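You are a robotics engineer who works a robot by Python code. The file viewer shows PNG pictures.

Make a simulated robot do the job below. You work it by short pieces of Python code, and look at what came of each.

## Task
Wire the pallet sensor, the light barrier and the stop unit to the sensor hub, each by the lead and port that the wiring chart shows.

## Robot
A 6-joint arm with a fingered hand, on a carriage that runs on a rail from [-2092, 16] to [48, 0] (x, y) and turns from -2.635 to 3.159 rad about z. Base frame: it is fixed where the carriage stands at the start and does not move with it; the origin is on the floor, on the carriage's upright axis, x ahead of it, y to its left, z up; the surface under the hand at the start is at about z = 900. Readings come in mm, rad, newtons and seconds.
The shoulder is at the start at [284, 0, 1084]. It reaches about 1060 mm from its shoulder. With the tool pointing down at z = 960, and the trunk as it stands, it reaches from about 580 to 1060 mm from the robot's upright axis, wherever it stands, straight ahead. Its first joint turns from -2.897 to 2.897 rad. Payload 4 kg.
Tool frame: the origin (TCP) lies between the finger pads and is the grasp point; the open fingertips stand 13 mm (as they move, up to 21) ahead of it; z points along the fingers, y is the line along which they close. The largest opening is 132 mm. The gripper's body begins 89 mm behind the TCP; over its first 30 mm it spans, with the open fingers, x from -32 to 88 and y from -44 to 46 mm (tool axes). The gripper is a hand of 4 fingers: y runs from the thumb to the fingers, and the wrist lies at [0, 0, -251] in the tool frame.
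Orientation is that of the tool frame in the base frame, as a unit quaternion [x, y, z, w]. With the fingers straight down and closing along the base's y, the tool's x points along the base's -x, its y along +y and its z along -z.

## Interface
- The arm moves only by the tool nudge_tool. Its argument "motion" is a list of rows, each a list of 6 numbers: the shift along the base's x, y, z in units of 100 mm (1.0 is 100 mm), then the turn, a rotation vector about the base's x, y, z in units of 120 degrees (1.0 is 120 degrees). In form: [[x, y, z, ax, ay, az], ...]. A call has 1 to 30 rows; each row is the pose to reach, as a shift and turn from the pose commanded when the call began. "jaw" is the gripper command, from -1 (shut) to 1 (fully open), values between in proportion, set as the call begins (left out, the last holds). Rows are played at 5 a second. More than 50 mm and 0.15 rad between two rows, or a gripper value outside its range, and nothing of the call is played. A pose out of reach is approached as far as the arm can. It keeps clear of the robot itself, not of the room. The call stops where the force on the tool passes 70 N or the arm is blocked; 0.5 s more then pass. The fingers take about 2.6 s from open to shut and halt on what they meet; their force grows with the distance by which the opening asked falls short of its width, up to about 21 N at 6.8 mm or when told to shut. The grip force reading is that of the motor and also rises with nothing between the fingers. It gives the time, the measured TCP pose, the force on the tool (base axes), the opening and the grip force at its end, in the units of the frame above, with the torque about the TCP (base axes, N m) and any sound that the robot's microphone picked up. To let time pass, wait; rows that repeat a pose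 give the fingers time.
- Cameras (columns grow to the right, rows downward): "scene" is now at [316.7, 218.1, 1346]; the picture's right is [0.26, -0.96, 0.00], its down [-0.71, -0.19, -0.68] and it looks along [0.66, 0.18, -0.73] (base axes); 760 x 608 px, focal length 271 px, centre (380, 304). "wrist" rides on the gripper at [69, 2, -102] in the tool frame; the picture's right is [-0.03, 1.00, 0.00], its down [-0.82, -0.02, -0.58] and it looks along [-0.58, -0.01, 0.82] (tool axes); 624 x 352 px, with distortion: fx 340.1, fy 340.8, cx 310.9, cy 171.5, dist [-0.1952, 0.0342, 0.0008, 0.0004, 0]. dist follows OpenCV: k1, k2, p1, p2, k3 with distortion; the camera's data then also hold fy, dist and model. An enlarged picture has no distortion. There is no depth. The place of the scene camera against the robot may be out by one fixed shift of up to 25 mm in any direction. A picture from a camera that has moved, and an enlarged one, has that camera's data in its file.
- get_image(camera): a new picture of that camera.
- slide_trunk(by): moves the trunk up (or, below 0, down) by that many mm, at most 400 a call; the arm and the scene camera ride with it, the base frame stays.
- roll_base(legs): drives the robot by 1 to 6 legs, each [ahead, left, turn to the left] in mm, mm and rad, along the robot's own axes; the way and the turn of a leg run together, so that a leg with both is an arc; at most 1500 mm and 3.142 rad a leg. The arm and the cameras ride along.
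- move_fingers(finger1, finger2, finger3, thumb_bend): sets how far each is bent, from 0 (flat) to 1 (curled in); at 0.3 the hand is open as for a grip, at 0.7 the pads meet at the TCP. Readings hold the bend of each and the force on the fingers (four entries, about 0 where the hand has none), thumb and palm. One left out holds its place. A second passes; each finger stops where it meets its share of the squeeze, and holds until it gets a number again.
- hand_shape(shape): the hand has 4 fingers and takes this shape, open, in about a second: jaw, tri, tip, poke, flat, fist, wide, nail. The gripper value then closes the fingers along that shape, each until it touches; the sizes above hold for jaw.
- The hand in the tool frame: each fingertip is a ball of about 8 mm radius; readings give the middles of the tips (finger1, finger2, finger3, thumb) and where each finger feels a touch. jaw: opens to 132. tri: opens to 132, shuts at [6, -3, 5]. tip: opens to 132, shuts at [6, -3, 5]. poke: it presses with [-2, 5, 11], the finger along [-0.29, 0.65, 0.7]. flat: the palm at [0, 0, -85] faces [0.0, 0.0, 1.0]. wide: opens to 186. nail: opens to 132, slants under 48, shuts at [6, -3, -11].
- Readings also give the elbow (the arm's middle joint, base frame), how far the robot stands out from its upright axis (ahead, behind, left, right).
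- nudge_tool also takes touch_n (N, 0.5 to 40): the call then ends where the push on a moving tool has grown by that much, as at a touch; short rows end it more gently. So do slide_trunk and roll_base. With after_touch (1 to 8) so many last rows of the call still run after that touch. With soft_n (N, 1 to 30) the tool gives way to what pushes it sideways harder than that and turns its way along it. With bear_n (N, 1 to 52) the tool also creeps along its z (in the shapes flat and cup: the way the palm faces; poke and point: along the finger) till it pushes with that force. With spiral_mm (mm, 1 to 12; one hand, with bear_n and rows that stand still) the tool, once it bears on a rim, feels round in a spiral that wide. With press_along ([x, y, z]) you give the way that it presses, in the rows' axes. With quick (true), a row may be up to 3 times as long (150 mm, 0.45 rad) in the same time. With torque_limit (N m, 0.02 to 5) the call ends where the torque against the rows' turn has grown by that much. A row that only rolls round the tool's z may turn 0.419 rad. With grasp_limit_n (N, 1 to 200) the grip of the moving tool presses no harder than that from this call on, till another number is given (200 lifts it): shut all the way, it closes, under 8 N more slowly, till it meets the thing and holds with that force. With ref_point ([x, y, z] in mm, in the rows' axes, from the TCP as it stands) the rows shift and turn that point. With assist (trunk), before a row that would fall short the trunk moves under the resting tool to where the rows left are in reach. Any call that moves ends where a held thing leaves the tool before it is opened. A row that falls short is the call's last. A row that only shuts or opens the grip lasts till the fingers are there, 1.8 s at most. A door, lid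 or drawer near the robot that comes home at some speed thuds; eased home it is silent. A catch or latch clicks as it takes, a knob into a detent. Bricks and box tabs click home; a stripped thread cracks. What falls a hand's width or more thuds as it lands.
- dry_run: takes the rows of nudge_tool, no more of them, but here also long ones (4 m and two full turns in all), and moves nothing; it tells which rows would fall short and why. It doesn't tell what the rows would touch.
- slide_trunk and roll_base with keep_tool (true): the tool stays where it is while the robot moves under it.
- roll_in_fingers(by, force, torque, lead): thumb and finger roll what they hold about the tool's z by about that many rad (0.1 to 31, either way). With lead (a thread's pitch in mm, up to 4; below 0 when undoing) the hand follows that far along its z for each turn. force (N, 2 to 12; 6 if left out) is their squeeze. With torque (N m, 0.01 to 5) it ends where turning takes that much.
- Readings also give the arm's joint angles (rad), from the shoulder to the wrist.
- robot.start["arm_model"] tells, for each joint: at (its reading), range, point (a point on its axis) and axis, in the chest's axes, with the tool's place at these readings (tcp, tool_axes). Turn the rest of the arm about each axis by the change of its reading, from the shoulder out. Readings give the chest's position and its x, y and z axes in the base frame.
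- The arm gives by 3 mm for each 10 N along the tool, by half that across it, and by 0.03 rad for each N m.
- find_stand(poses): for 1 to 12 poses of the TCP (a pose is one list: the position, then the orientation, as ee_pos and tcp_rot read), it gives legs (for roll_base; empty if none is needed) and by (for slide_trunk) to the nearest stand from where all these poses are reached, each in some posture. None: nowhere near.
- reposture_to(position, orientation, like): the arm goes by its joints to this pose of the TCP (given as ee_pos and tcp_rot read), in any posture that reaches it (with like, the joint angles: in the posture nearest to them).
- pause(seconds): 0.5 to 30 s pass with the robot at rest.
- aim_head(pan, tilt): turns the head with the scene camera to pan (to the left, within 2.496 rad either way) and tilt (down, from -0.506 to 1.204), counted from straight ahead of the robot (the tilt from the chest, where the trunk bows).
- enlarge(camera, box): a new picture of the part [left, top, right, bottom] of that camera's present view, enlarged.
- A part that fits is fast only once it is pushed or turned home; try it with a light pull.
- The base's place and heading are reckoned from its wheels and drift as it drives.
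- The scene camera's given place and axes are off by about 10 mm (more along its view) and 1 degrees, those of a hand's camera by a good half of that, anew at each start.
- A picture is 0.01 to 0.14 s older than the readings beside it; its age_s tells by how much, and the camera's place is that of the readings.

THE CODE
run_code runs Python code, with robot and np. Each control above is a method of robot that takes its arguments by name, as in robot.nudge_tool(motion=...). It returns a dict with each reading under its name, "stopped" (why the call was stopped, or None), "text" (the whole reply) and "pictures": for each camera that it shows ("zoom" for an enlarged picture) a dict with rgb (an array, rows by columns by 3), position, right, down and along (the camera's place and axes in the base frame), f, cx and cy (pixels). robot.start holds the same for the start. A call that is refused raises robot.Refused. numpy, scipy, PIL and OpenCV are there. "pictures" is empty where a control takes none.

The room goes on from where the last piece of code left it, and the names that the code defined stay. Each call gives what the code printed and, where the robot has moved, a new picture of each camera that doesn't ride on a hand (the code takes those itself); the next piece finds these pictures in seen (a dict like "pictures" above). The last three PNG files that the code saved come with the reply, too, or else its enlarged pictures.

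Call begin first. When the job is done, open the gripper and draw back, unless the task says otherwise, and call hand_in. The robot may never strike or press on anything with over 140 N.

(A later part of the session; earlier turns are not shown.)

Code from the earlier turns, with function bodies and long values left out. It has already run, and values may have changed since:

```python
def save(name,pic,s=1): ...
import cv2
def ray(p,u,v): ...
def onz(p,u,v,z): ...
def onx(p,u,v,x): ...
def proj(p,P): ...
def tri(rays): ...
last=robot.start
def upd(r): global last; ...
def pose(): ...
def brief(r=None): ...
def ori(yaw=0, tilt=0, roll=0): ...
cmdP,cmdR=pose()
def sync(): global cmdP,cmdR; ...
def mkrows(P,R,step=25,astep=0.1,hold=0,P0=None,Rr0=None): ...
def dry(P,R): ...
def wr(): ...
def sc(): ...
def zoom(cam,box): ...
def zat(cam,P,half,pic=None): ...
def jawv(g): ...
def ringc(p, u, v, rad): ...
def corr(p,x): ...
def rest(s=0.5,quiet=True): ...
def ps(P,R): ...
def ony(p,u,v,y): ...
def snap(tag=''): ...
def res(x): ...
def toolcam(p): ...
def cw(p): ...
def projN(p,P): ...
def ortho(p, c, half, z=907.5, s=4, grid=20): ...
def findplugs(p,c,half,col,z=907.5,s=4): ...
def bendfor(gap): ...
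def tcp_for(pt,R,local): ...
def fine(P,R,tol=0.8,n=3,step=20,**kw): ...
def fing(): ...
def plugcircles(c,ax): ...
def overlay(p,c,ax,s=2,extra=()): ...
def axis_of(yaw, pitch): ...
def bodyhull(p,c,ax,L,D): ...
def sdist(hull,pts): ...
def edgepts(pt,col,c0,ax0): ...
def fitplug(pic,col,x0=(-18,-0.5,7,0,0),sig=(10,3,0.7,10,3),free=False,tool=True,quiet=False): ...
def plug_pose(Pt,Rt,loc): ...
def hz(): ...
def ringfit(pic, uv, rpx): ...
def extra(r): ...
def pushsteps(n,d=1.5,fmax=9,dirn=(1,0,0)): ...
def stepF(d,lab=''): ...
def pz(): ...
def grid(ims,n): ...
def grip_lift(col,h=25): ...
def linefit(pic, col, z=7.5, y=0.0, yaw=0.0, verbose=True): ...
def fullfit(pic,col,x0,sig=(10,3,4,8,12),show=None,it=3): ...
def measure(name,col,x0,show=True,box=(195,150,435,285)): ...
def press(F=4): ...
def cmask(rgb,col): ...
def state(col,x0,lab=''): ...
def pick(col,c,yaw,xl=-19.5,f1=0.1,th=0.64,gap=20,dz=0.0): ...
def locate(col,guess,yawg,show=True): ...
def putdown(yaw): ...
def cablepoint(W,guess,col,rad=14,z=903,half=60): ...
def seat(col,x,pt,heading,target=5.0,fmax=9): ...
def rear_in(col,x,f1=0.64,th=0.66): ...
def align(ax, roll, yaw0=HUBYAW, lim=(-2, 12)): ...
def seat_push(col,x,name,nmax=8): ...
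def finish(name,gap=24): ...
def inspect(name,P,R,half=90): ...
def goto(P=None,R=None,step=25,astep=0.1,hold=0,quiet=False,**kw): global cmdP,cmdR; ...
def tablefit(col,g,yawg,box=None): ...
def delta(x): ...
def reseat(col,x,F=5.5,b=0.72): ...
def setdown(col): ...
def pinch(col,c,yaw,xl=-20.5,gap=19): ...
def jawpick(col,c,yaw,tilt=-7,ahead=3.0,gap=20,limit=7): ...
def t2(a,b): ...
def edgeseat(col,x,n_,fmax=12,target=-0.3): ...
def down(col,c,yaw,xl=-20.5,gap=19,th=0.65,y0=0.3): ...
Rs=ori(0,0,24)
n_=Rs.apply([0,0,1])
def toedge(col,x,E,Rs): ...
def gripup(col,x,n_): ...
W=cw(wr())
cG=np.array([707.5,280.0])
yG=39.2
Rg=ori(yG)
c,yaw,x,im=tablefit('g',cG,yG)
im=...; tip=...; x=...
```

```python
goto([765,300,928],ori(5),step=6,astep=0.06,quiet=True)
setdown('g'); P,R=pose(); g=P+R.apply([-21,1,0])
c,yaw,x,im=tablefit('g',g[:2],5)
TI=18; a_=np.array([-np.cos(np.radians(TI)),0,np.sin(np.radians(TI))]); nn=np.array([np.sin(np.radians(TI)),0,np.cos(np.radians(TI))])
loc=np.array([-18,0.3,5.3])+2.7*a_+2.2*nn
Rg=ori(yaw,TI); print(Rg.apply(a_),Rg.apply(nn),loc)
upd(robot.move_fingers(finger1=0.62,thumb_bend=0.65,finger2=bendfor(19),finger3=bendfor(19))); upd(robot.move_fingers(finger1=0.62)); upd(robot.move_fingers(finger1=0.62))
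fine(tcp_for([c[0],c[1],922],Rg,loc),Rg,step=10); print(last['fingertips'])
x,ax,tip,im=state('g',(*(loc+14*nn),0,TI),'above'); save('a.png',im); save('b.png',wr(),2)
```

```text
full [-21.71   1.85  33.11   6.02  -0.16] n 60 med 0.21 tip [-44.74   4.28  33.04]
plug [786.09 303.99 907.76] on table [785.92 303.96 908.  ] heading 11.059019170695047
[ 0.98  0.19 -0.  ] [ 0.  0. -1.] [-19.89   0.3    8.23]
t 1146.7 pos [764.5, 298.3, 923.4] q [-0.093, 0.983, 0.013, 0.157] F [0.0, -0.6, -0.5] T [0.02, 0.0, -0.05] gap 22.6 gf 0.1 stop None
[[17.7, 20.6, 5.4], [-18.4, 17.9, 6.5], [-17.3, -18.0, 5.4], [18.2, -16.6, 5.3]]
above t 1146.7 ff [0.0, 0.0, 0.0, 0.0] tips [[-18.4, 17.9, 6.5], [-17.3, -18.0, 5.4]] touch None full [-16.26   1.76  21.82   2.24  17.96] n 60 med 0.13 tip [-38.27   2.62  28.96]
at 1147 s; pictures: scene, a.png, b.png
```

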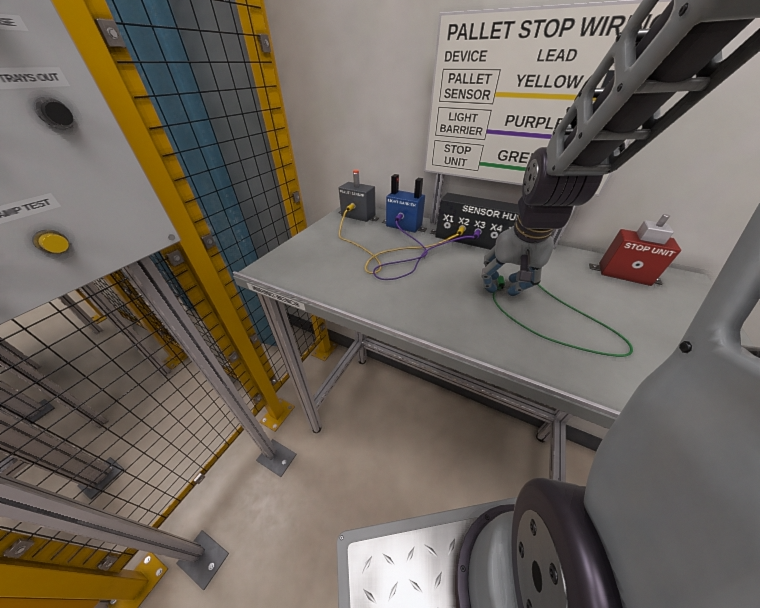

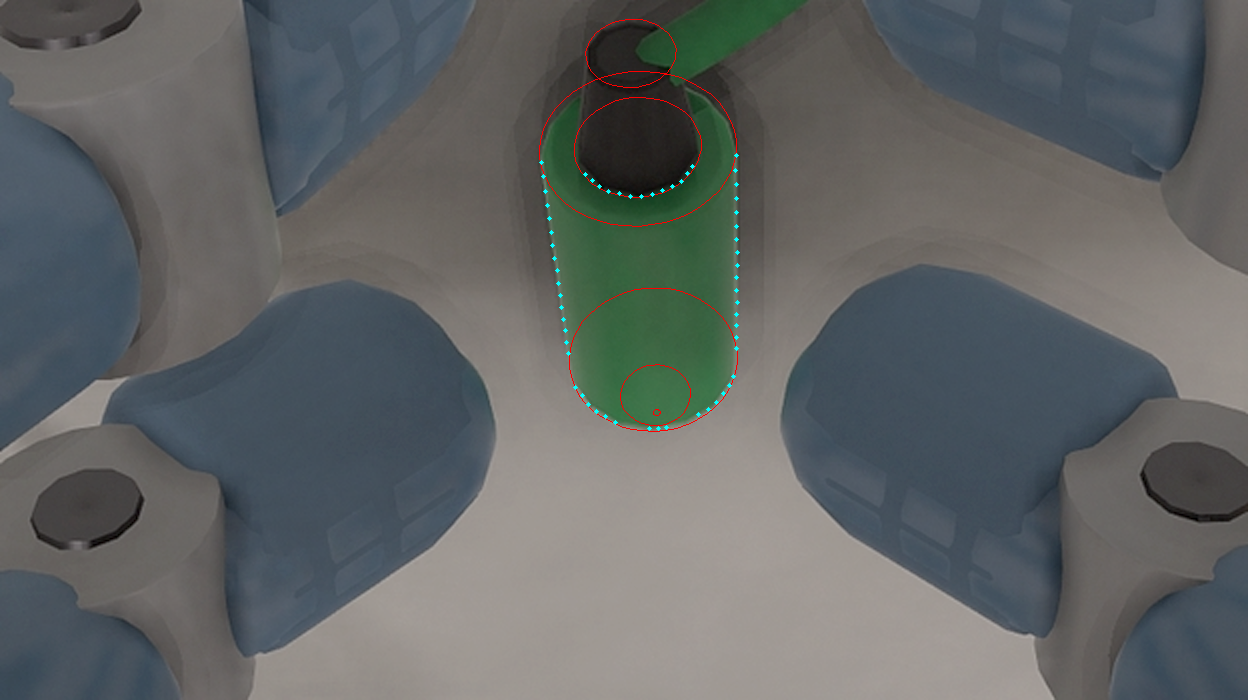

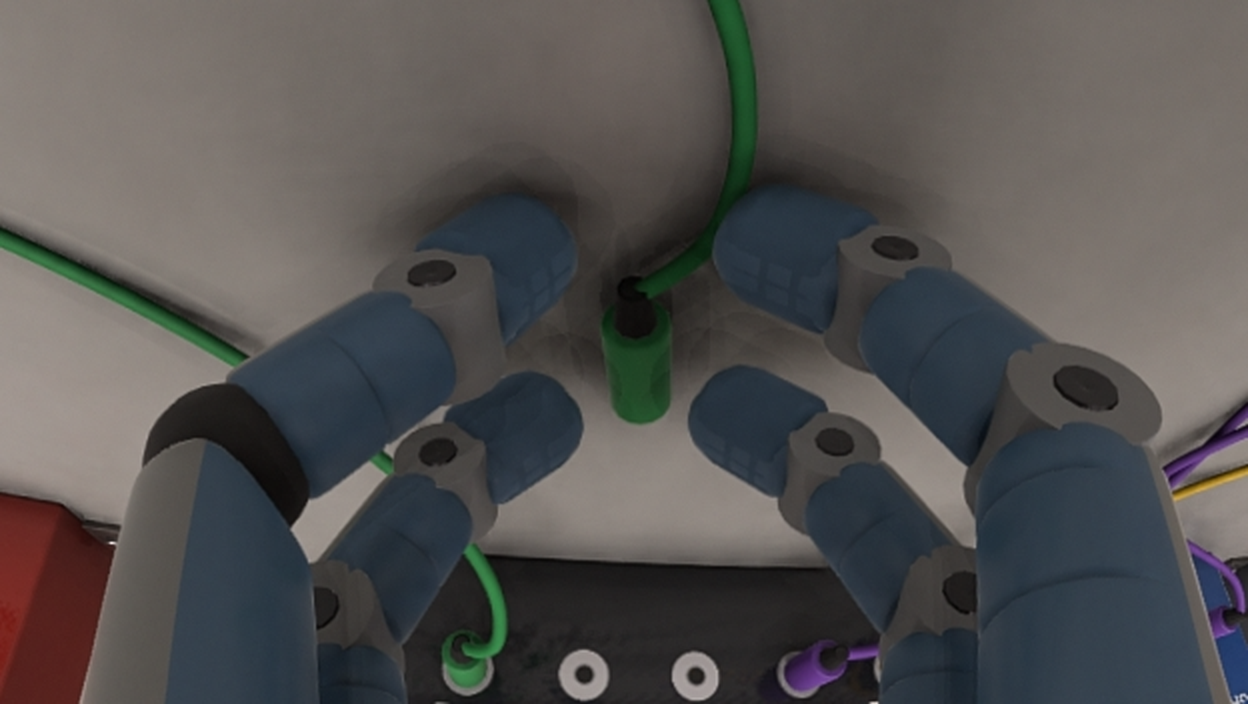

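```python
P,R=pose(); cw_=P+R.apply(x[:3]); aw=R.apply(ax); yaw=np.degrees(np.arctan2(aw[1],aw[0])); print(cw_,yaw)
Rg=ori(yaw,TI); Pt=tcp_for([cw_[0],cw_[1],918],Rg,loc)
goto(cmdP+(Pt-P),Rg,hold=2,quiet=True)
goto(cmdP+[0,0,-15],step=1,touch_n=2.5,quiet=True)
for i in range(3):
    x,ax,tip,im=state('g',(*loc,0,TI),'down'); e=x[:3]-loc; print('   err along',e@a_,'y',e[1],'n',e@nn,last['ee_pos'])
    if abs(e[1])<0.7 and abs(e@a_)<1.5: break
    goto(cmdP+[0,0,2],step=2,quiet=True); goto(cmdP+cmdR.apply(e)*[1,1,0],hold=2,quiet=True)
    goto(cmdP+[0,0,-6],step=0.7,touch_n=2.5,quiet=True)
for i in range(3):
    if max(last['finger forces'][1:3])<0.6: break
    goto(cmdP+[0,0,0.4],hold=2,quiet=True)
print(last['finger forces'],last['ee_pos'])
upd(robot.move_fingers(finger2=0.72,finger3=0.72)); x,ax,tip,im=state('g',x,'closed'); delta(x); print(last['ft_force']); save('a.png',im)
```

```text
[786.03 304.13 907.72] 12.904090062530019
down t 1148.5 ff [0.0, 0.0, 0.1, 0.0] tips [[-18.4, 17.9, 6.5], [-17.3, -18.0, 5.4]] touch [None, None, None, [22.8, -18.3, 13.9]] full [-16.52   1.13  16.19   1.43   9.44] n 47 med 0.3 tip [-39.35   1.7   19.99]
   err along -0.7431592157663192 y 0.8284272351925406 n 8.61909188112471 [764.1, 298.1, 920.6]
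down t 1151.2 ff [0.0, 0.1, 0.1, 0.0] tips [[-18.4, 17.9, 6.5], [-17.3, -18.0, 5.4]] touch None full [-21.11   2.47   7.8   -2.01  18.81] n 9 med 0.89 tip [-43.01   1.7   15.27]
   err along 1.0311471094474884 y 2.169133154610352 n -0.7793926217103361 [762.6, 299.6, 921.8]
down t 1153.8 ff [0.2, 0.0, 0.0, 0.1] tips [[-18.4, 17.9, 6.5], [-17.3, -18.0, 5.4]] touch None full [-19.77   0.43   8.23   0.18  18.01] n 1 med 0.0 tip [-41.78   0.5   15.38]
   err along -0.11295679400628807 y 0.1320147748465746 n 0.037442310786327274 [764.2, 301.9, 921.3]
[0.2, 0.0, 0.0, 0.1, 0.1, 0.1] [764.2, 301.9, 921.3]
closed t 1154.7 ff [0.2, 0.1, 0.0, 0.0] tips [[-17.4, 7.0, 4.0], [-17.7, -7.0, 4.1]] touch None no fit
   delta 3.3 ahead 3.4
[-0.2, 0.3, 0.5]
Traceback (most recent call last):
  File "code130", line 14, in <module>
    upd(robot.move_fingers(finger2=0.72,finger3=0.72)); x,ax,tip,im=state('g',x,'closed'); delta(x); print(last['ft_force']); save('a.png',im)
                                                                                                                              ~~~~^^^^^^^^^^^^
  File "code1", line 6, in save
    im=Image.fromarray(pic['rgb'] if isinstance(pic,dict) else pic)
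AttributeError: 'NoneType' object has no attribute '__array_interface__'
at 1155 s; pictures: scene, 1519_zoom.png, 1523_zoom.png, 1525_zoom.png
```

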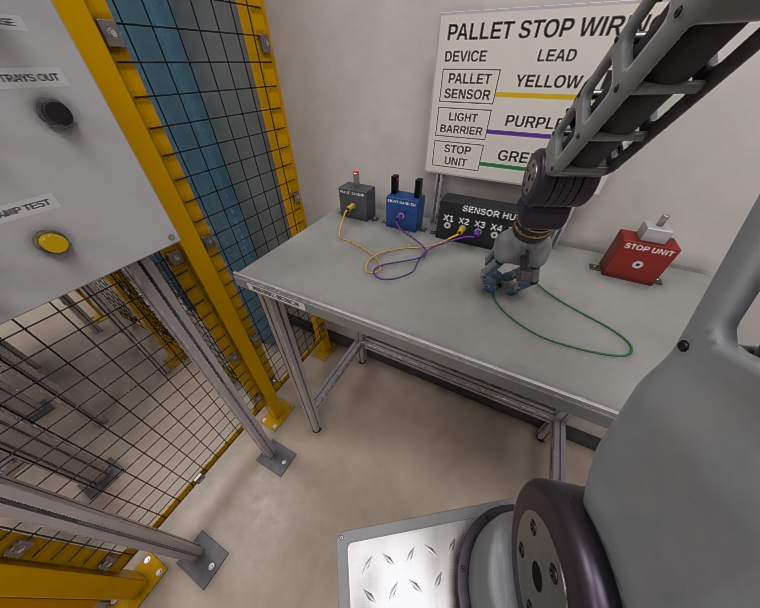

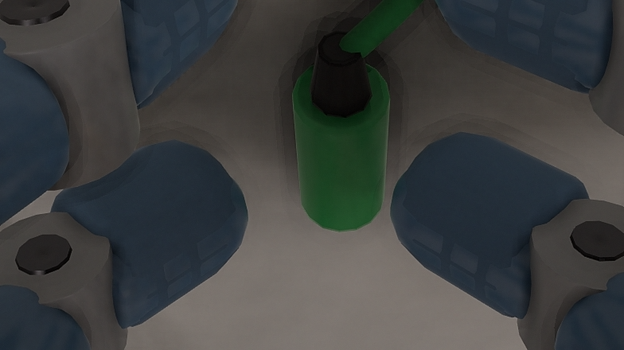

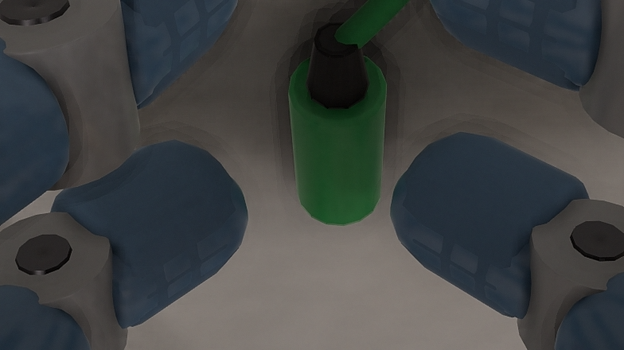

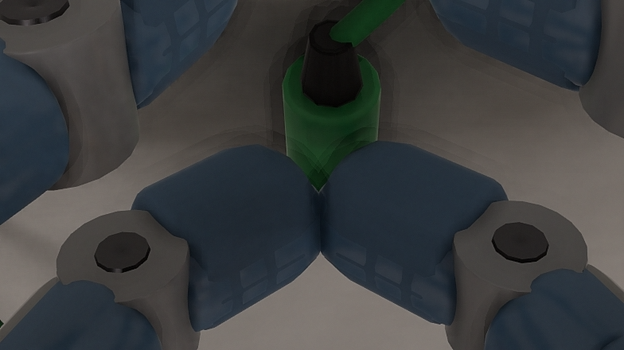

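```python
goto(cmdP+[0,0,20],step=6,quiet=True)
upd(robot.move_fingers(finger1=0.1,thumb_bend=0.65,finger2=bendfor(19),finger3=bendfor(19))); rest(2.5)
Rg=ori(13); goto(tcp_for([786,304,938],Rg,[-20.5,0,7]),Rg,step=8,astep=0.08,hold=1,quiet=True); rest(0.5)
c,yaw,x,im=tablefit('g',(786,304),13)
x,ax,tip,d=pinch('g',c,yaw,xl=-20)
ims=[zoom('wrist',(170,60,470,260))['rgb']]
if tip is not None and x[2]<9.6:
    P,R=pose(); boot=P+R.apply([4,0,0])
    for yy in (-10,-32):
        Rg=ori(yy); goto(tcp_for([boot[0],boot[1],929],Rg,[4,0,0]),Rg,step=6,astep=0.06,hold=1,quiet=True); x,ax,tip,im=state('g',x,'turn'); ims.append(zoom('wrist',(170,60,470,260))['rgb'])
save('b.png',grid(ims,2))
```

```text
full [-22.85   5.23  37.87  -0.22  -0.25] n 60 med 0.2 tip [-46.     5.13  37.77]
plug [785.66 309.74 906.86] on table [784.88 309.51 908.  ] heading 12.632319232142583
t 1165.7 pos [764.2, 303.6, 924.1] q [-0.112, 0.994, 0.001, -0.002] F [-0.7, 0.2, -0.6] T [0.02, -0.01, -0.01] gap 96.1 gf 0.0 stop None
down t 1168.6 ff [0.1, 0.0, 0.7, 0.1] tips [[-19.2, 17.4, 4.9], [-18.7, -17.7, 5.2]] touch [None, None, [-21.1, -16.8, 14.3], None] full [-21.87   0.04   7.33  -0.23  -0.3 ] n 60 med 0.22 tip [-45.02  -0.06   7.21]
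down t 1171.7 ff [0.0, 0.0, 1.3, 0.0] tips [[-19.2, 17.4, 4.9], [-17.9, -17.4, 3.9]] touch [None, None, [-20.0, -17.6, 14.8], None] full [-20.37   0.26   7.5   -0.16  -0.25] n 60 med 0.24 tip [-43.52   0.2    7.4 ]
[0.0, 0.1, 0.1, 0.0, 0.0, 0.0] [766.0, 305.3, 914.5]
closed t 1174.2 ff [0.0, 5.1, 5.0, 0.0] tips [[-17.8, 13.0, 5.8], [-17.9, -11.5, 6.2]] touch [None, [-18.7, 7.2, 7.1], [-17.7, -6.1, 6.8], None] full [-20.18   1.21   8.07  -0.54  -0.18] n 40 med 0.31 tip [-43.33   0.99   8.  ]
   delta 2.1 ahead 2.3
lifted t 1175.1 ff [0.1, 4.6, 4.4, 0.0] tips [[-17.8, 13.0, 5.8], [-17.9, -11.5, 6.2]] touch [None, [-18.0, 6.7, 7.9], [-18.3, -6.8, 7.6], None] full [-20.41   0.78   9.05  -0.38  -0.32] n 41 med 0.26 tip [-43.56   0.62   8.93]
   delta 3.1 ahead 2.5
turn t 1177.0 ff [0.1, 4.6, 4.3, 0.0] tips [[-17.8, 13.0, 5.8], [-17.9, -11.5, 6.2]] touch [None, [-18.8, 7.1, 8.5], [-18.3, -7.6, 7.6], None] full [-20.63   0.78   9.3   -0.35  -0.42] n 41 med 0.24 tip [-43.78   0.64   9.13]
turn t 1178.7 ff [0.0, 4.6, 4.4, 0.1] tips [[-17.8, 13.0, 5.8], [-17.9, -11.5, 6.2]] touch [None, [-18.5, 7.4, 8.3], [-17.5, -7.2, 7.3], None] full [-20.46   0.78   9.15  -0.35  -0.22] n 39 med 0.26 tip [-43.61   0.64   9.07]
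at 1179 s; pictures: scene, a.png, b.png
```

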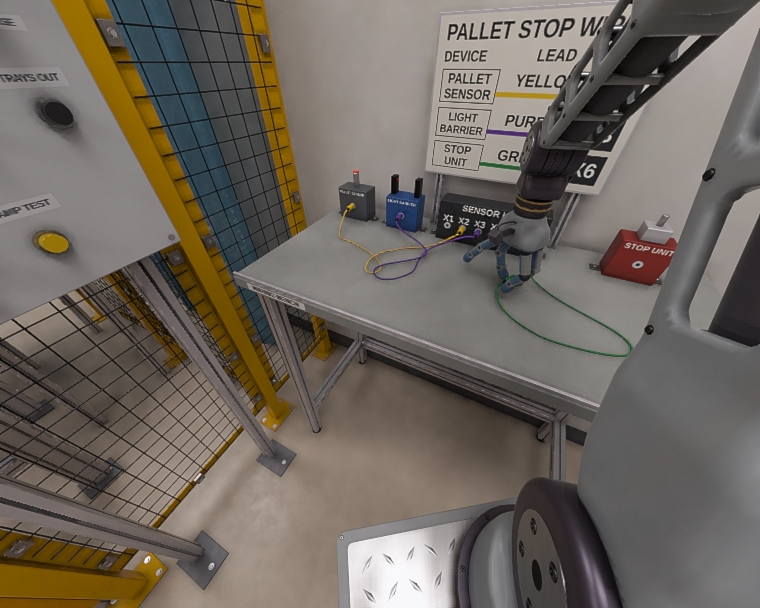

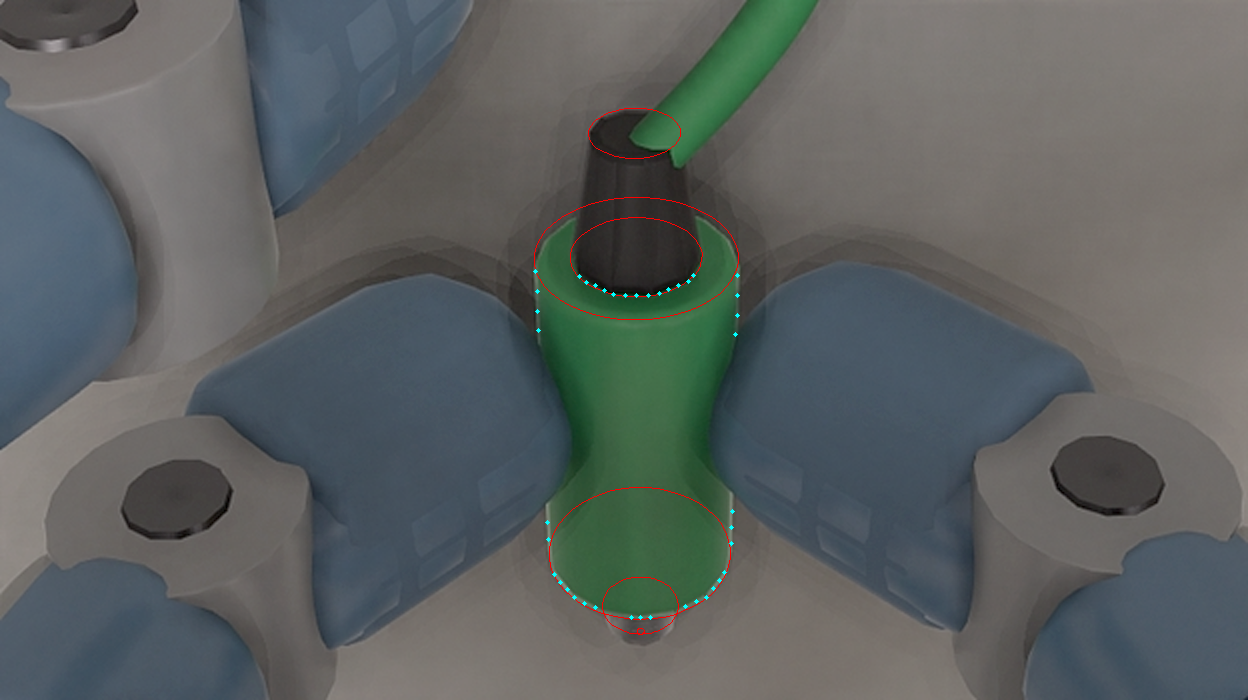

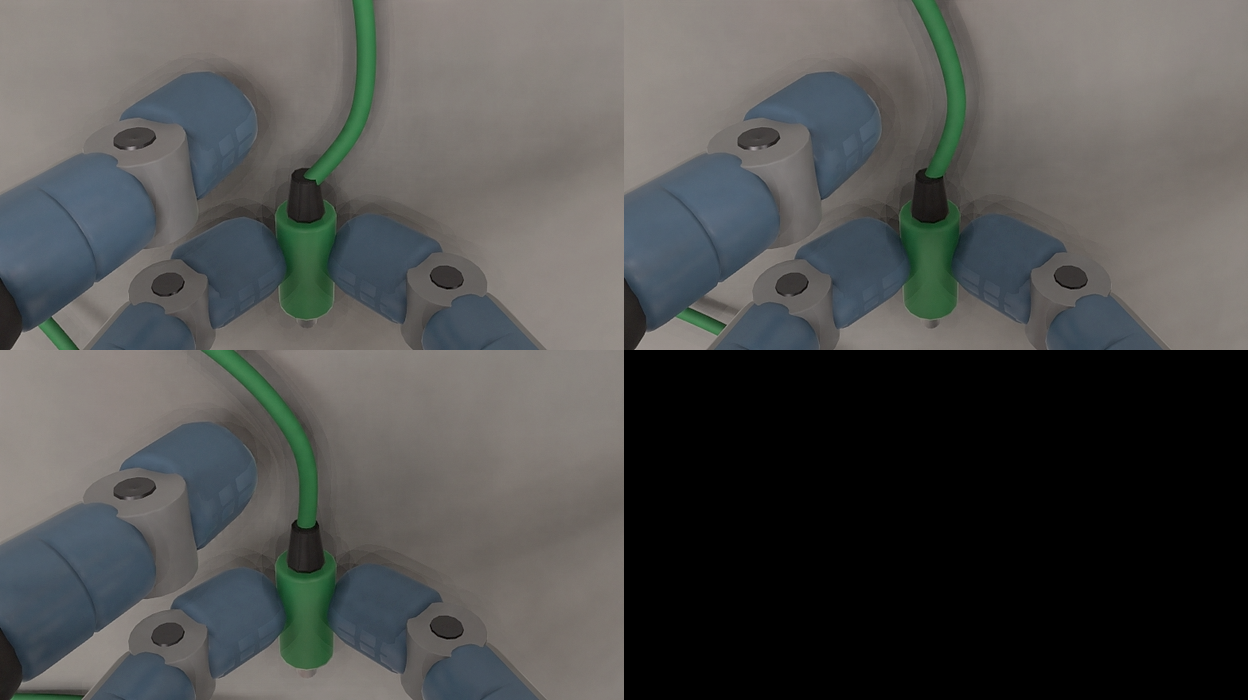

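```python
x,ax,tip,im=rear_in('g',x,f1=0.65,th=0.66); delta(x)
goto(jaw=-1,hold=2,grasp_limit_n=4.5); x,ax,tip,im=state('g',x,'jaw'); delta(x)
save('a.png',im if im is not None else wr())
```

```text
rear in t 1182.6 ff [0.1, 4.6, 4.5, 0.1] tips [[-17.8, 13.0, 5.8], [-17.9, -11.5, 6.2]] touch [None, [-17.4, 7.8, 7.4], [-18.0, -7.3, 7.1], None] full [-20.52   0.77   9.21  -0.42  -0.33] n 40 med 0.25 tip [-43.67   0.59   9.08]
   delta 3.2 ahead 2.7
t 1184.0 pos [765.7, 300.1, 929.2] q [0.279, 0.96, 0.0, 0.002] F [-1.0, -0.2, 0.5] T [-0.01, -0.02, -0.01] gap 0.0 gf 4.8 stop None
jaw t 1184.0 ff [0.0, 4.9, 4.7, 0.1] tips [[-18.1, 10.8, 6.2], [-17.7, -12.8, 5.5]] touch [None, [-17.4, 6.4, 7.9], [-18.2, -6.9, 7.3], None] full [-20.24  -0.23   8.81  -0.51   0.25] n 38 med 0.24 tip [-43.39  -0.43   8.91]
   delta 3.0 ahead 2.3
at 1184 s; pictures: scene, a.png
```

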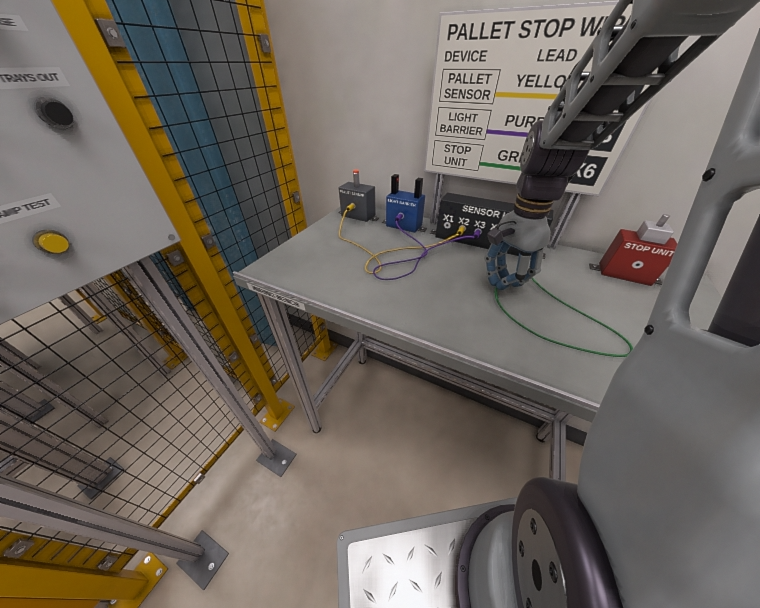

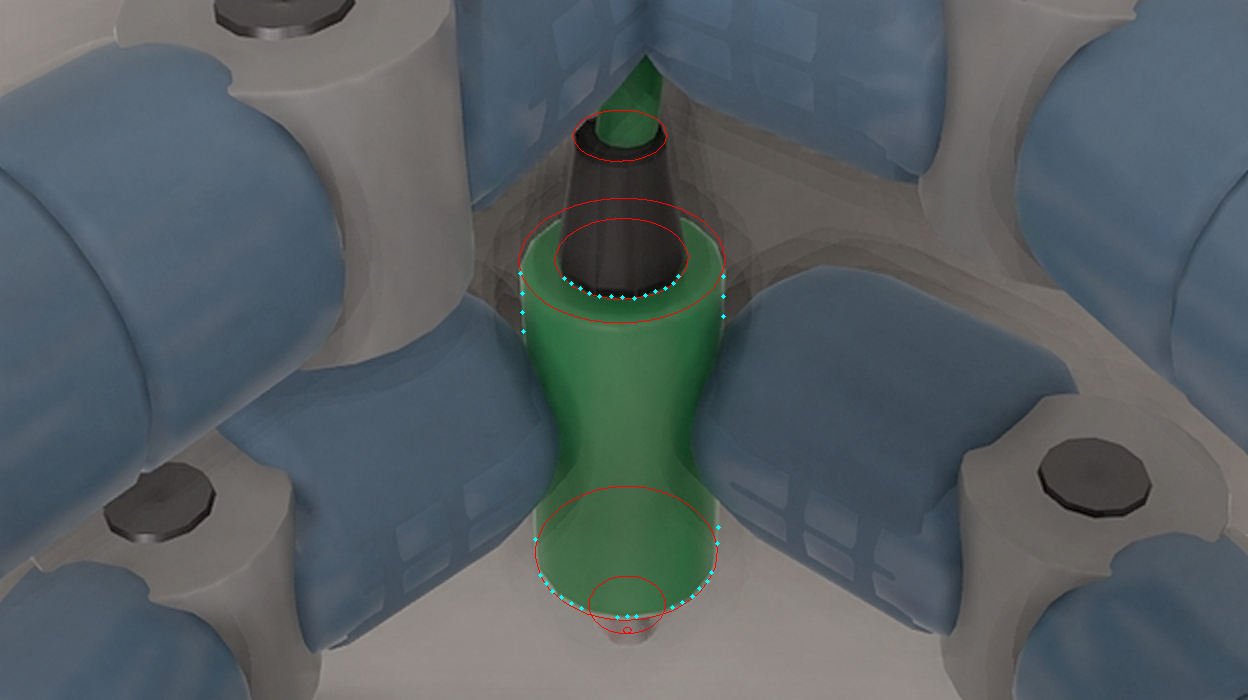

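```python
goto([785,285,935],ori(-5),step=6,astep=0.05,hold=1,quiet=True); x,ax,tip,im=state('g',x,'turned')
if tip is not None and x[2]<10.3:
    goto([820,255,985],ori(0,0,10),step=8,astep=0.05,quiet=True); x,ax,tip,im=state('g',x,'up1')
    goto([862,230,1036],Rs,step=8,astep=0.05,hold=1); x,ax,tip,im=state('g',x,'up'); d=delta(x)
    if tip is not None and x[2]<10.5:
        goto([914,227,1038],step=8,quiet=True)
        x,ax,tip,im=toedge('g',x,(936,239.9,1011.2),Rs)
W=cw(wr()); I=cv2.resize(W['rgb'],None,fx=2,fy=2,interpolation=cv2.INTER_CUBIC)
for q in [(930.5,239.9,1011.2),(960,239.7,1011.2),(987,239.5,1011.2),(930.5,239.9,901)]:
    u,v=proj(W,np.array(q)); cv2.circle(I,(int(2*u+.5),int(2*v+.5)),3,(255,0,0),-1)
save('a.png',im if im is not None else wr()); save('b.png',I)
```

```text
turned t 1186.4 ff [0.0, 4.8, 4.7, 0.1] tips [[-18.1, 10.8, 6.2], [-17.7, -12.8, 5.5]] touch [None, [-18.0, 5.9, 7.1], [-17.9, -7.0, 8.4], None] full [-20.42  -0.21   9.05  -0.23   0.08] n 40 med 0.26 tip [-43.57  -0.31   9.09]
up1 t 1188.6 ff [0.1, 4.8, 4.7, 0.0] tips [[-18.1, 10.8, 6.2], [-17.7, -12.8, 5.5]] touch [None, [-17.5, 6.1, 6.6], [-17.4, -7.1, 7.2], None] full [-20.6   -0.2    9.33  -0.34  -0.  ] n 36 med 0.32 tip [-43.75  -0.34   9.33]
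t 1190.9 pos [861.5, 229.6, 1034.8] q [0.003, 0.978, 0.207, 0.001] F [-0.4, -0.5, 0.1] T [0.0, 0.02, 0.0] gap 0.0 gf 4.4 stop None
up t 1190.9 ff [0.1, 4.8, 4.7, 0.0] tips [[-18.1, 10.8, 6.2], [-17.7, -12.8, 5.5]] touch [None, [-18.8, 6.1, 5.8], [-17.0, -6.8, 6.3], None] full [-20.42  -0.18   9.23  -0.24  -0.09] n 39 med 0.25 tip [-43.57  -0.28   9.19]
   delta 3.4 ahead 2.5
t 1194.7 pos [916.0, 229.6, 1033.9] q [0.003, 0.978, 0.207, 0.001] F [0.1, -0.6, 0.1] T [0.0, 0.01, 0.01] gap 0.0 gf 4.2 stop None
near t 1194.7 ff [0.0, 4.6, 4.6, 0.0] tips [[-18.1, 10.8, 6.2], [-17.7, -12.8, 5.5]] touch [None, [-17.4, 6.4, 6.8], [-18.9, -6.9, 7.2], None] full [-20.1   -0.16   8.9   -0.24   0.27] n 39 med 0.25 tip [-43.24  -0.25   9.01]
   delta 3.0 ahead 2.2
to go [0.13 0.35 9.02]
at 1195 s; pictures: scene, a.png, b.png
```

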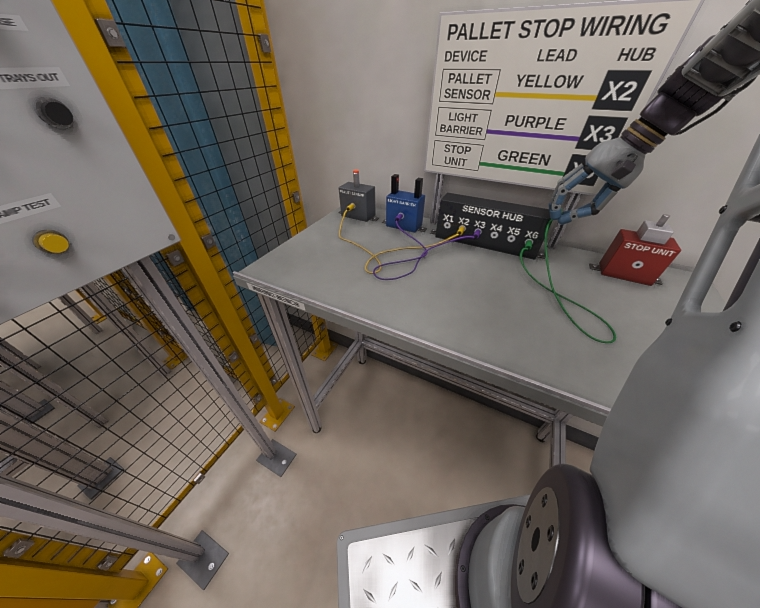

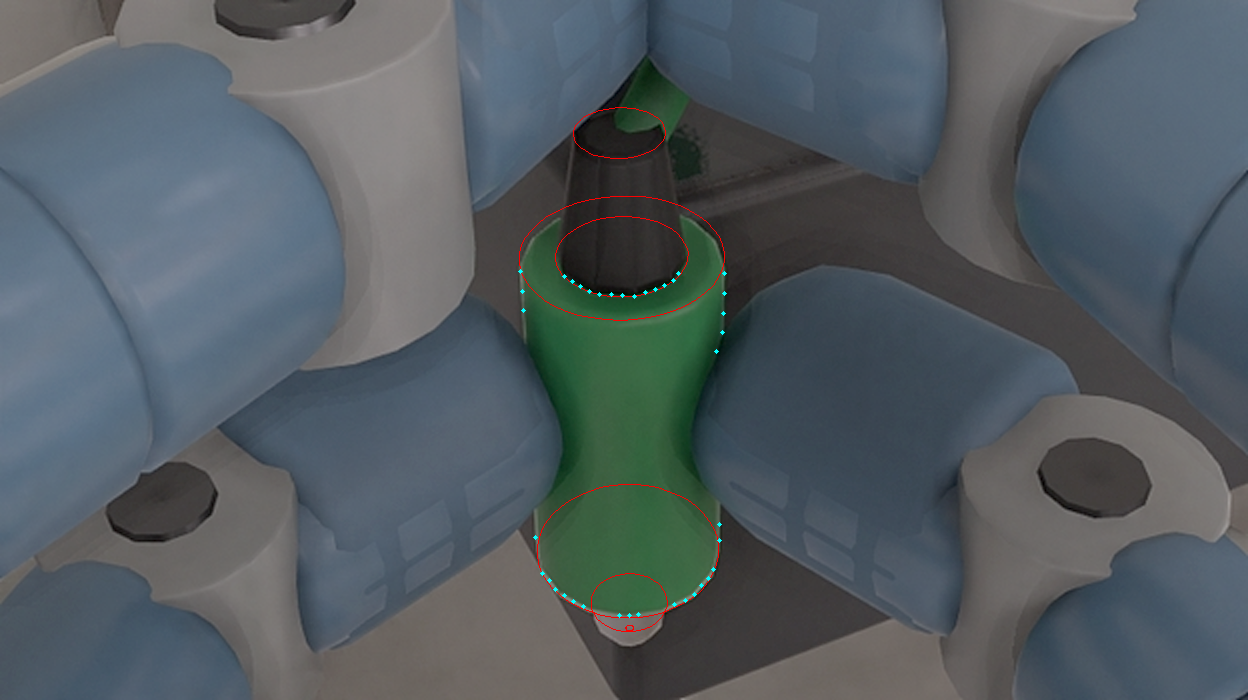

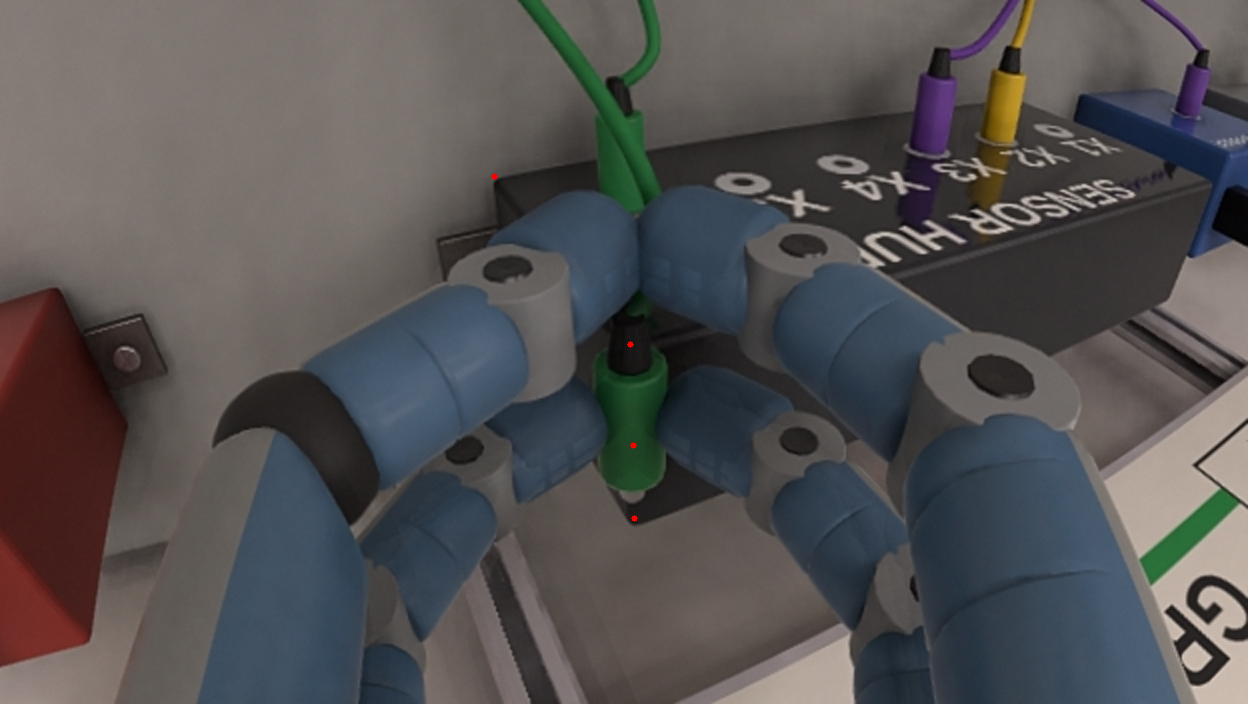

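```python
goto(cmdP+6.5*n_,step=2,hold=1)
x,ax,tip,im=edgeseat('g',x,n_)
save('a.png',im if im is not None else wr())
```

```text
t 1195.8 pos [914.1, 231.7, 1028.7] q [0.003, 0.978, 0.207, 0.001] F [-0.6, 0.2, -0.1] T [-0.01, 0.01, 0.0] gap 0.0 gf 4.4 stop None
F [-0.13 -0.23 -0.42]  t 1196.5 ff [0.1, 4.6, 4.7, 0.0] tips [[-18.1, 10.8, 6.2], [-17.7, -12.8, 5.5]] touch [None, [-17.9, 5.5, 7.6], [-17.2, -6.8, 6.3], None] full [-19.95  -0.15   8.74  -0.26   0.33] n 39 med 0.26 tip [-43.1   -0.26   8.87]
   delta 2.9 ahead 2.1
F [ 0.39 -1.19  1.11]  t 1197.2 ff [0.0, 4.9, 5.7, 0.1] tips [[-18.1, 10.8, 6.2], [-17.7, -12.8, 5.5]] touch [None, [-17.8, 5.6, 7.7], [-17.5, -8.0, 7.8], None] full [-20.06  -0.26   8.65  -0.37   0.26] n 39 med 0.28 tip [-43.21  -0.41   8.75]
   delta 2.8 ahead 2.2
F [ 0.32 -1.67  2.19]  t 1198.2 ff [0.0, 5.6, 5.8, 0.0] tips [[-18.1, 10.8, 6.2], [-17.7, -12.8, 5.5]] touch [None, [-18.1, 5.9, 7.0], [-18.0, -7.2, 6.7], None] full [-20.16  -0.26   8.46  -0.23   0.32] n 40 med 0.31 tip [-43.31  -0.35   8.59]
   delta 2.6 ahead 2.3
F [-0.45 -2.45  4.05]  t 1198.8 ff [0.0, 6.2, 7.0, 0.0] tips [[-17.9, 11.4, 4.7], [-17.7, -12.8, 5.5]] touch [None, [-17.9, 6.5, 7.1], [-17.6, -8.0, 6.5], None] full [-19.96  -0.31   8.07  -0.26   0.42] n 39 med 0.22 tip [-43.11  -0.41   8.24]
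   delta 3.0 ahead 2.2
F [ 0.36 -2.33  5.88]  t 1199.5 ff [0.0, 7.5, 7.3, 0.0] tips [[-17.9, 11.4, 4.7], [-17.7, -12.8, 5.5]] touch [None, [-18.2, 6.1, 6.5], [-17.5, -8.7, 6.7], None] full [-19.9   -0.17   7.61  -0.29   0.66] n 39 med 0.29 tip [-43.04  -0.29   7.88]
   delta 2.5 ahead 2.1
F [-0.97 -3.39  8.06]  t 1200.2 ff [0.0, 8.4, 7.8, 0.0] tips [[-17.6, 12.4, 5.1], [-17.7, -12.8, 5.5]] touch [None, [-17.9, 5.9, 6.3], [-17.9, -7.3, 7.3], None] full [-19.6    0.02   7.07  -0.27   0.81] n 38 med 0.25 tip [-42.74  -0.09   7.4 ]
   delta 1.7 ahead 2.0
F [ 0.35 -2.46  8.65]  t 1200.9 ff [0.0, 8.9, 7.3, 0.1] tips [[-17.6, 12.4, 5.1], [-17.7, -12.8, 5.5]] touch [None, [-18.4, 6.9, 6.9], [-18.0, -6.8, 6.5], None] full [-19.77   0.23   6.99  -0.38   0.82] n 40 med 0.32 tip [-42.92   0.08   7.32]
   delta 1.7 ahead 2.1
F [-0.42 -3.55 10.2 ]  t 1201.8 ff [0.0, 8.8, 8.1, 0.1] tips [[-17.6, 12.4, 5.1], [-18.6, -11.1, 5.4]] touch [None, [-16.9, 6.7, 6.7], [-18.1, -6.2, 5.7], None] full [-20.07   0.44   6.74  -0.32   0.61] n 40 med 0.27 tip [-43.22   0.31   6.99]
   delta 1.5 ahead 2.0
F [-1.24 -4.28 10.74]  t 1202.5 ff [0.1, 9.1, 8.6, 0.0] tips [[-17.6, 12.4, 5.1], [-18.6, -11.1, 5.4]] touch [None, [-18.5, 6.5, 5.5], [-17.7, -7.2, 4.4], None] full [-19.79   0.52   6.36  -0.34   0.73] n 39 med 0.27 tip [-42.94   0.38   6.65]
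   delta 1.1 ahead 1.7
F [-1.17 -4.48 12.12]  t 1203.2 ff [0.0, 9.5, 8.9, 0.0] tips [[-17.7, 13.3, 5.1], [-17.9, -11.4, 3.9]] touch [None, [-18.5, 6.9, 7.0], [-18.0, -5.8, 5.0], None] full [-20.21   0.86   6.22  -0.39   0.6 ] n 40 med 0.38 tip [-43.36   0.71   6.46]
   delta 1.7 ahead 2.4
at 1203 s; pictures: scene, a.png
```

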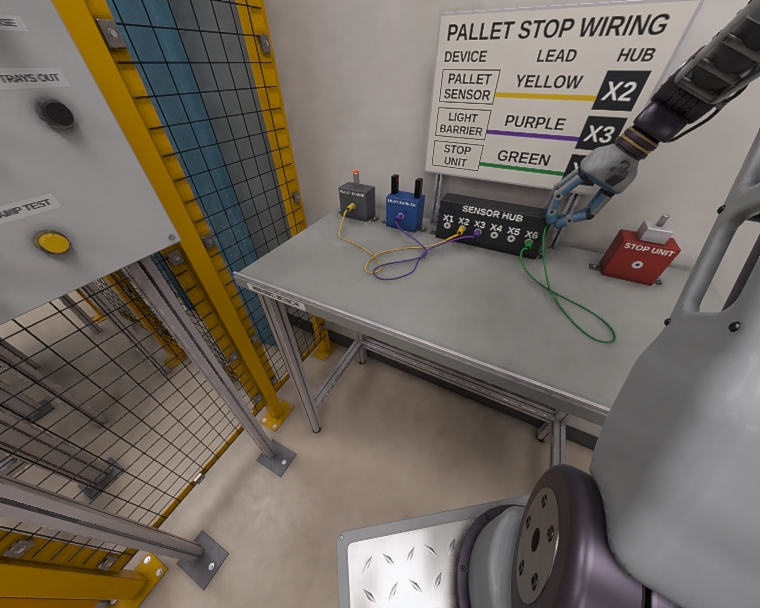

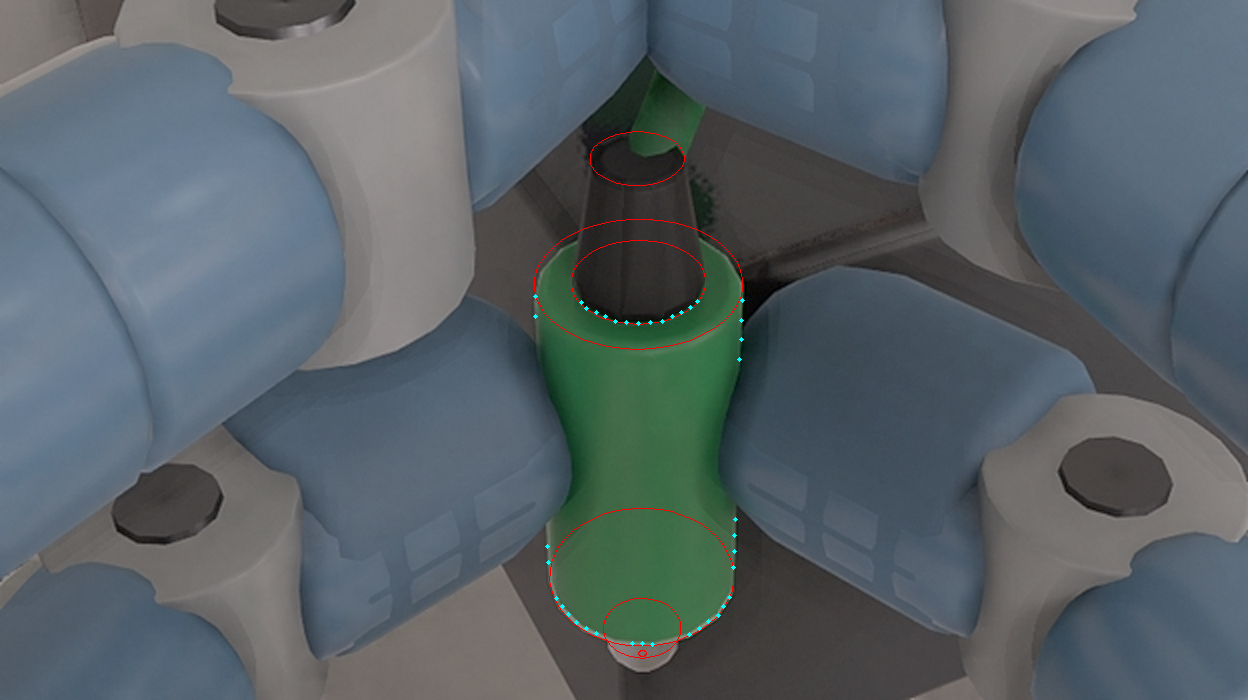

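```python
for i in range(5):
    r=goto(cmdP+(0.5*n_ if i>=2 else 0),hold=4,quiet=True); F=np.array(r.get('mean force',r['ft_force'])); print('F',F,'gf',r.get('grip force',None),end=' ')
    x,ax,tip,im=state('g',x); d=delta(x)
    if x[2]<4.9 or np.linalg.norm(F)>15.5: break
save('a.png',im if im is not None else wr()); brief()
```

```text
F [-1.08 -4.37 12.41] gf None  t 1204.3 ff [0.0, 9.5, 8.9, 0.1] tips [[-17.7, 13.3, 5.1], [-17.9, -11.4, 3.9]] touch [None, [-18.0, 7.1, 6.3], [-17.8, -5.7, 5.1], None] full [-20.19   0.85   6.18  -0.43   0.58] n 42 med 0.28 tip [-43.34   0.67   6.42]
   delta 1.7 ahead 2.4
F [-1.07 -4.26 11.84] gf None  t 1205.4 ff [0.1, 9.6, 9.0, 0.0] tips [[-17.7, 13.3, 5.1], [-17.9, -11.4, 3.9]] touch [None, [-17.9, 7.7, 6.3], [-17.8, -5.5, 5.0], None] full [-20.11   0.86   6.08  -0.48   0.59] n 39 med 0.29 tip [-43.26   0.67   6.32]
   delta 1.6 ahead 2.3
F [-0.66 -4.45 13.05] gf None  t 1206.5 ff [0.0, 9.6, 9.3, 0.1] tips [[-17.7, 13.3, 5.1], [-17.9, -11.4, 3.9]] touch [None, [-18.0, 7.1, 6.2], [-17.9, -6.6, 5.3], None] full [-20.27   1.02   6.03  -0.48   0.58] n 39 med 0.31 tip [-43.42   0.82   6.26]
   delta 1.5 ahead 2.5
F [-1.31 -4.9  13.24] gf None  t 1207.6 ff [0.0, 9.6, 9.5, 0.0] tips [[-17.7, 13.3, 5.1], [-17.9, -11.4, 3.9]] touch [None, [-17.6, 8.5, 6.1], [-18.6, -5.6, 4.8], None] full [-20.26   1.09   5.87  -0.51   0.46] n 38 med 0.33 tip [-43.4    0.89   6.06]
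   delta 1.4 ahead 2.5
F [-0.07 -0.68  9.77] gf None  t 1208.7 ff [0.0, 10.3, 5.0, 0.0] tips [[-18.3, 13.9, 5.8], [-18.4, -11.0, 4.0]] touch [None, [-18.1, 10.4, 8.3], [-17.9, -5.4, 4.2], None] full [-20.06   2.12   1.99  -0.5    0.72] n 40 med 0.26 tip [-43.2    1.92   2.28]
   delta -2.9 ahead 1.7
t 1208.7 pos [914.4, 235.9, 1021.1] q [0.001, 0.978, 0.208, 0.005] F [0.3, 0.8, 7.8] T [0.06, -0.13, -0.02] gap 0.2 gf 4.8 stop None
at 1209 s; pictures: scene, a.png
```

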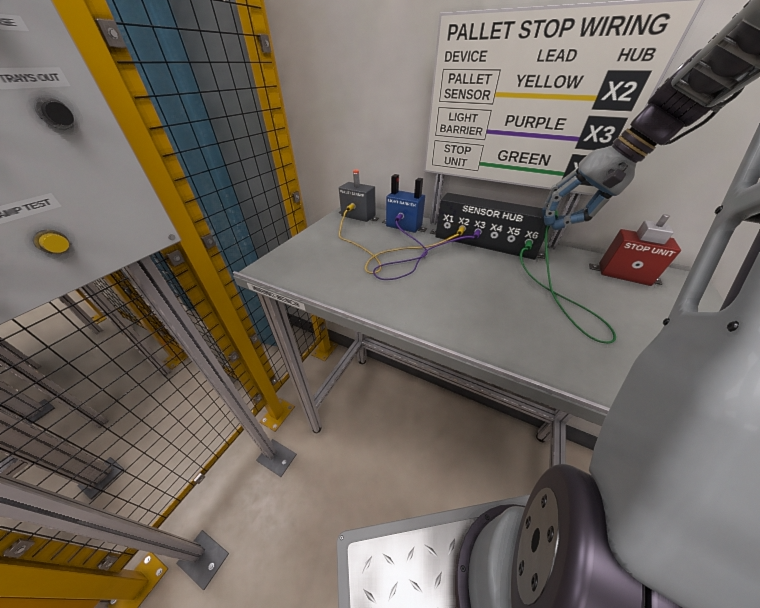

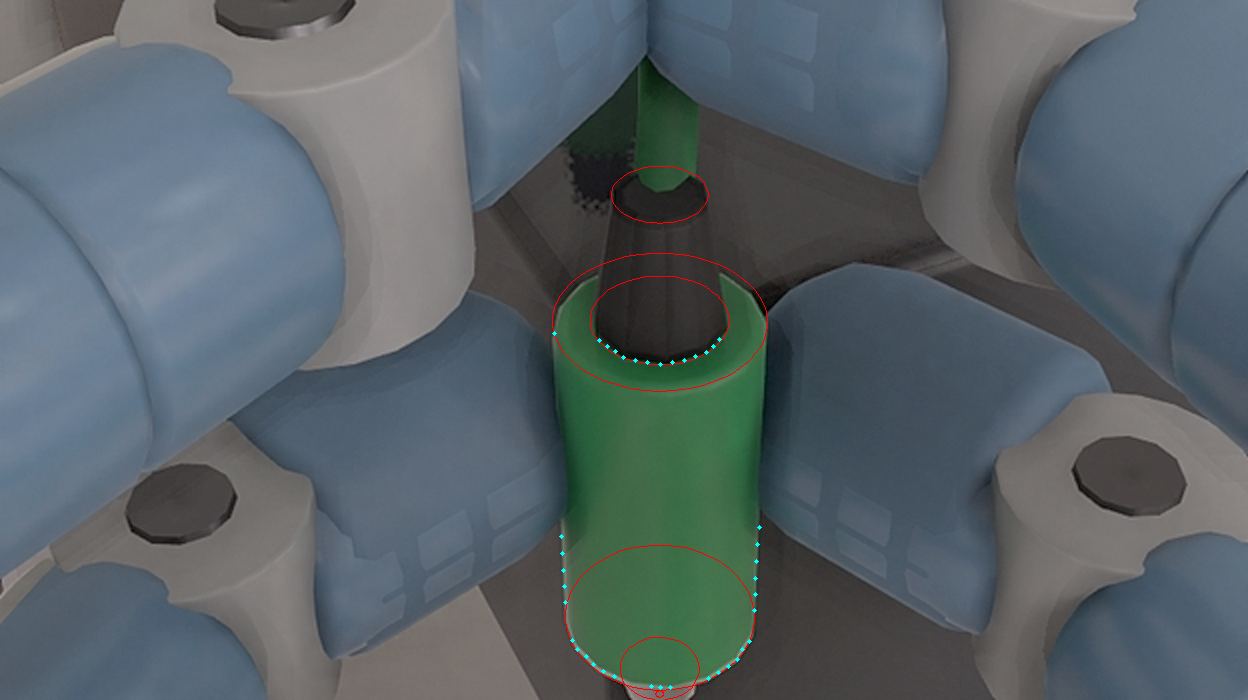

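```python
goto(cmdP-3*n_,step=1.5,hold=2); x,ax,tip,im=state('g',x,'eased'); delta(x)
for lim in (9,14,200):
    goto(jaw=-1,hold=3,grasp_limit_n=lim,quiet=True); x,ax,tip,im=state('g',x,'lim %d'%lim); d=delta(x)
    if tip is None or x[2]<-0.5: break
save('a.png',im if im is not None else wr()); brief()
```

```text
t 1213.7 pos [914.3, 236.0, 1021.4] q [0.002, 0.978, 0.208, 0.003] F [-0.2, 0.7, 4.8] T [0.04, -0.06, 0.02] gap 0.0 gf 4.3 stop None
eased t 1213.7 ff [0.0, 7.3, 5.0, 0.1] tips [[-18.3, 12.6, 6.3], [-18.5, -10.4, 5.4]] touch [None, [-17.3, 9.0, 7.1], [-17.7, -6.5, 4.1], None] full [-20.     1.7    1.97  -0.38   0.47] n 41 med 0.29 tip [-43.15   1.54   2.16]
   delta -3.9 ahead 1.6
lim 9 t 1215.3 ff [0.0, 11.3, 8.6, 0.0] tips [[-18.3, 12.6, 6.3], [-18.5, -10.4, 5.4]] touch [None, [-18.0, 8.5, 7.3], [-18.1, -4.4, 4.3], None] full [-20.1    1.9    2.15  -0.31   0.25] n 39 med 0.28 tip [-43.25   1.77   2.25]
   delta -3.7 ahead 1.7
lim 14 t 1216.6 ff [0.0, 15.9, 12.7, 0.0] tips [[-18.3, 12.6, 6.3], [-17.4, -10.7, 4.5]] touch [None, [-17.9, 9.2, 7.3], [-17.9, -5.2, 3.9], None] full [-19.94   2.     1.49  -0.31   0.43] n 38 med 0.29 tip [-43.09   1.87   1.66]
   delta -3.9 ahead 2.1
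lim 200 t 1217.5 ff [0.0, 22.2, 17.9, 0.0] tips [[-18.3, 12.6, 6.3], [-17.4, -10.7, 4.5]] touch [None, [-18.2, 8.5, 5.2], [-17.8, -5.1, 2.6], None] full [-19.95   2.12   0.74  -0.32   0.42] n 38 med 0.36 tip [-43.1   2.    0.9]
   delta -4.7 ahead 2.1
t 1217.5 pos [914.6, 235.9, 1021.5] q [0.001, 0.978, 0.208, 0.001] F [-0.5, 1.2, 3.6] T [0.08, -0.04, 0.02] gap 0.0 gf 20.8 stop None
at 1218 s; pictures: scene, a.png
```

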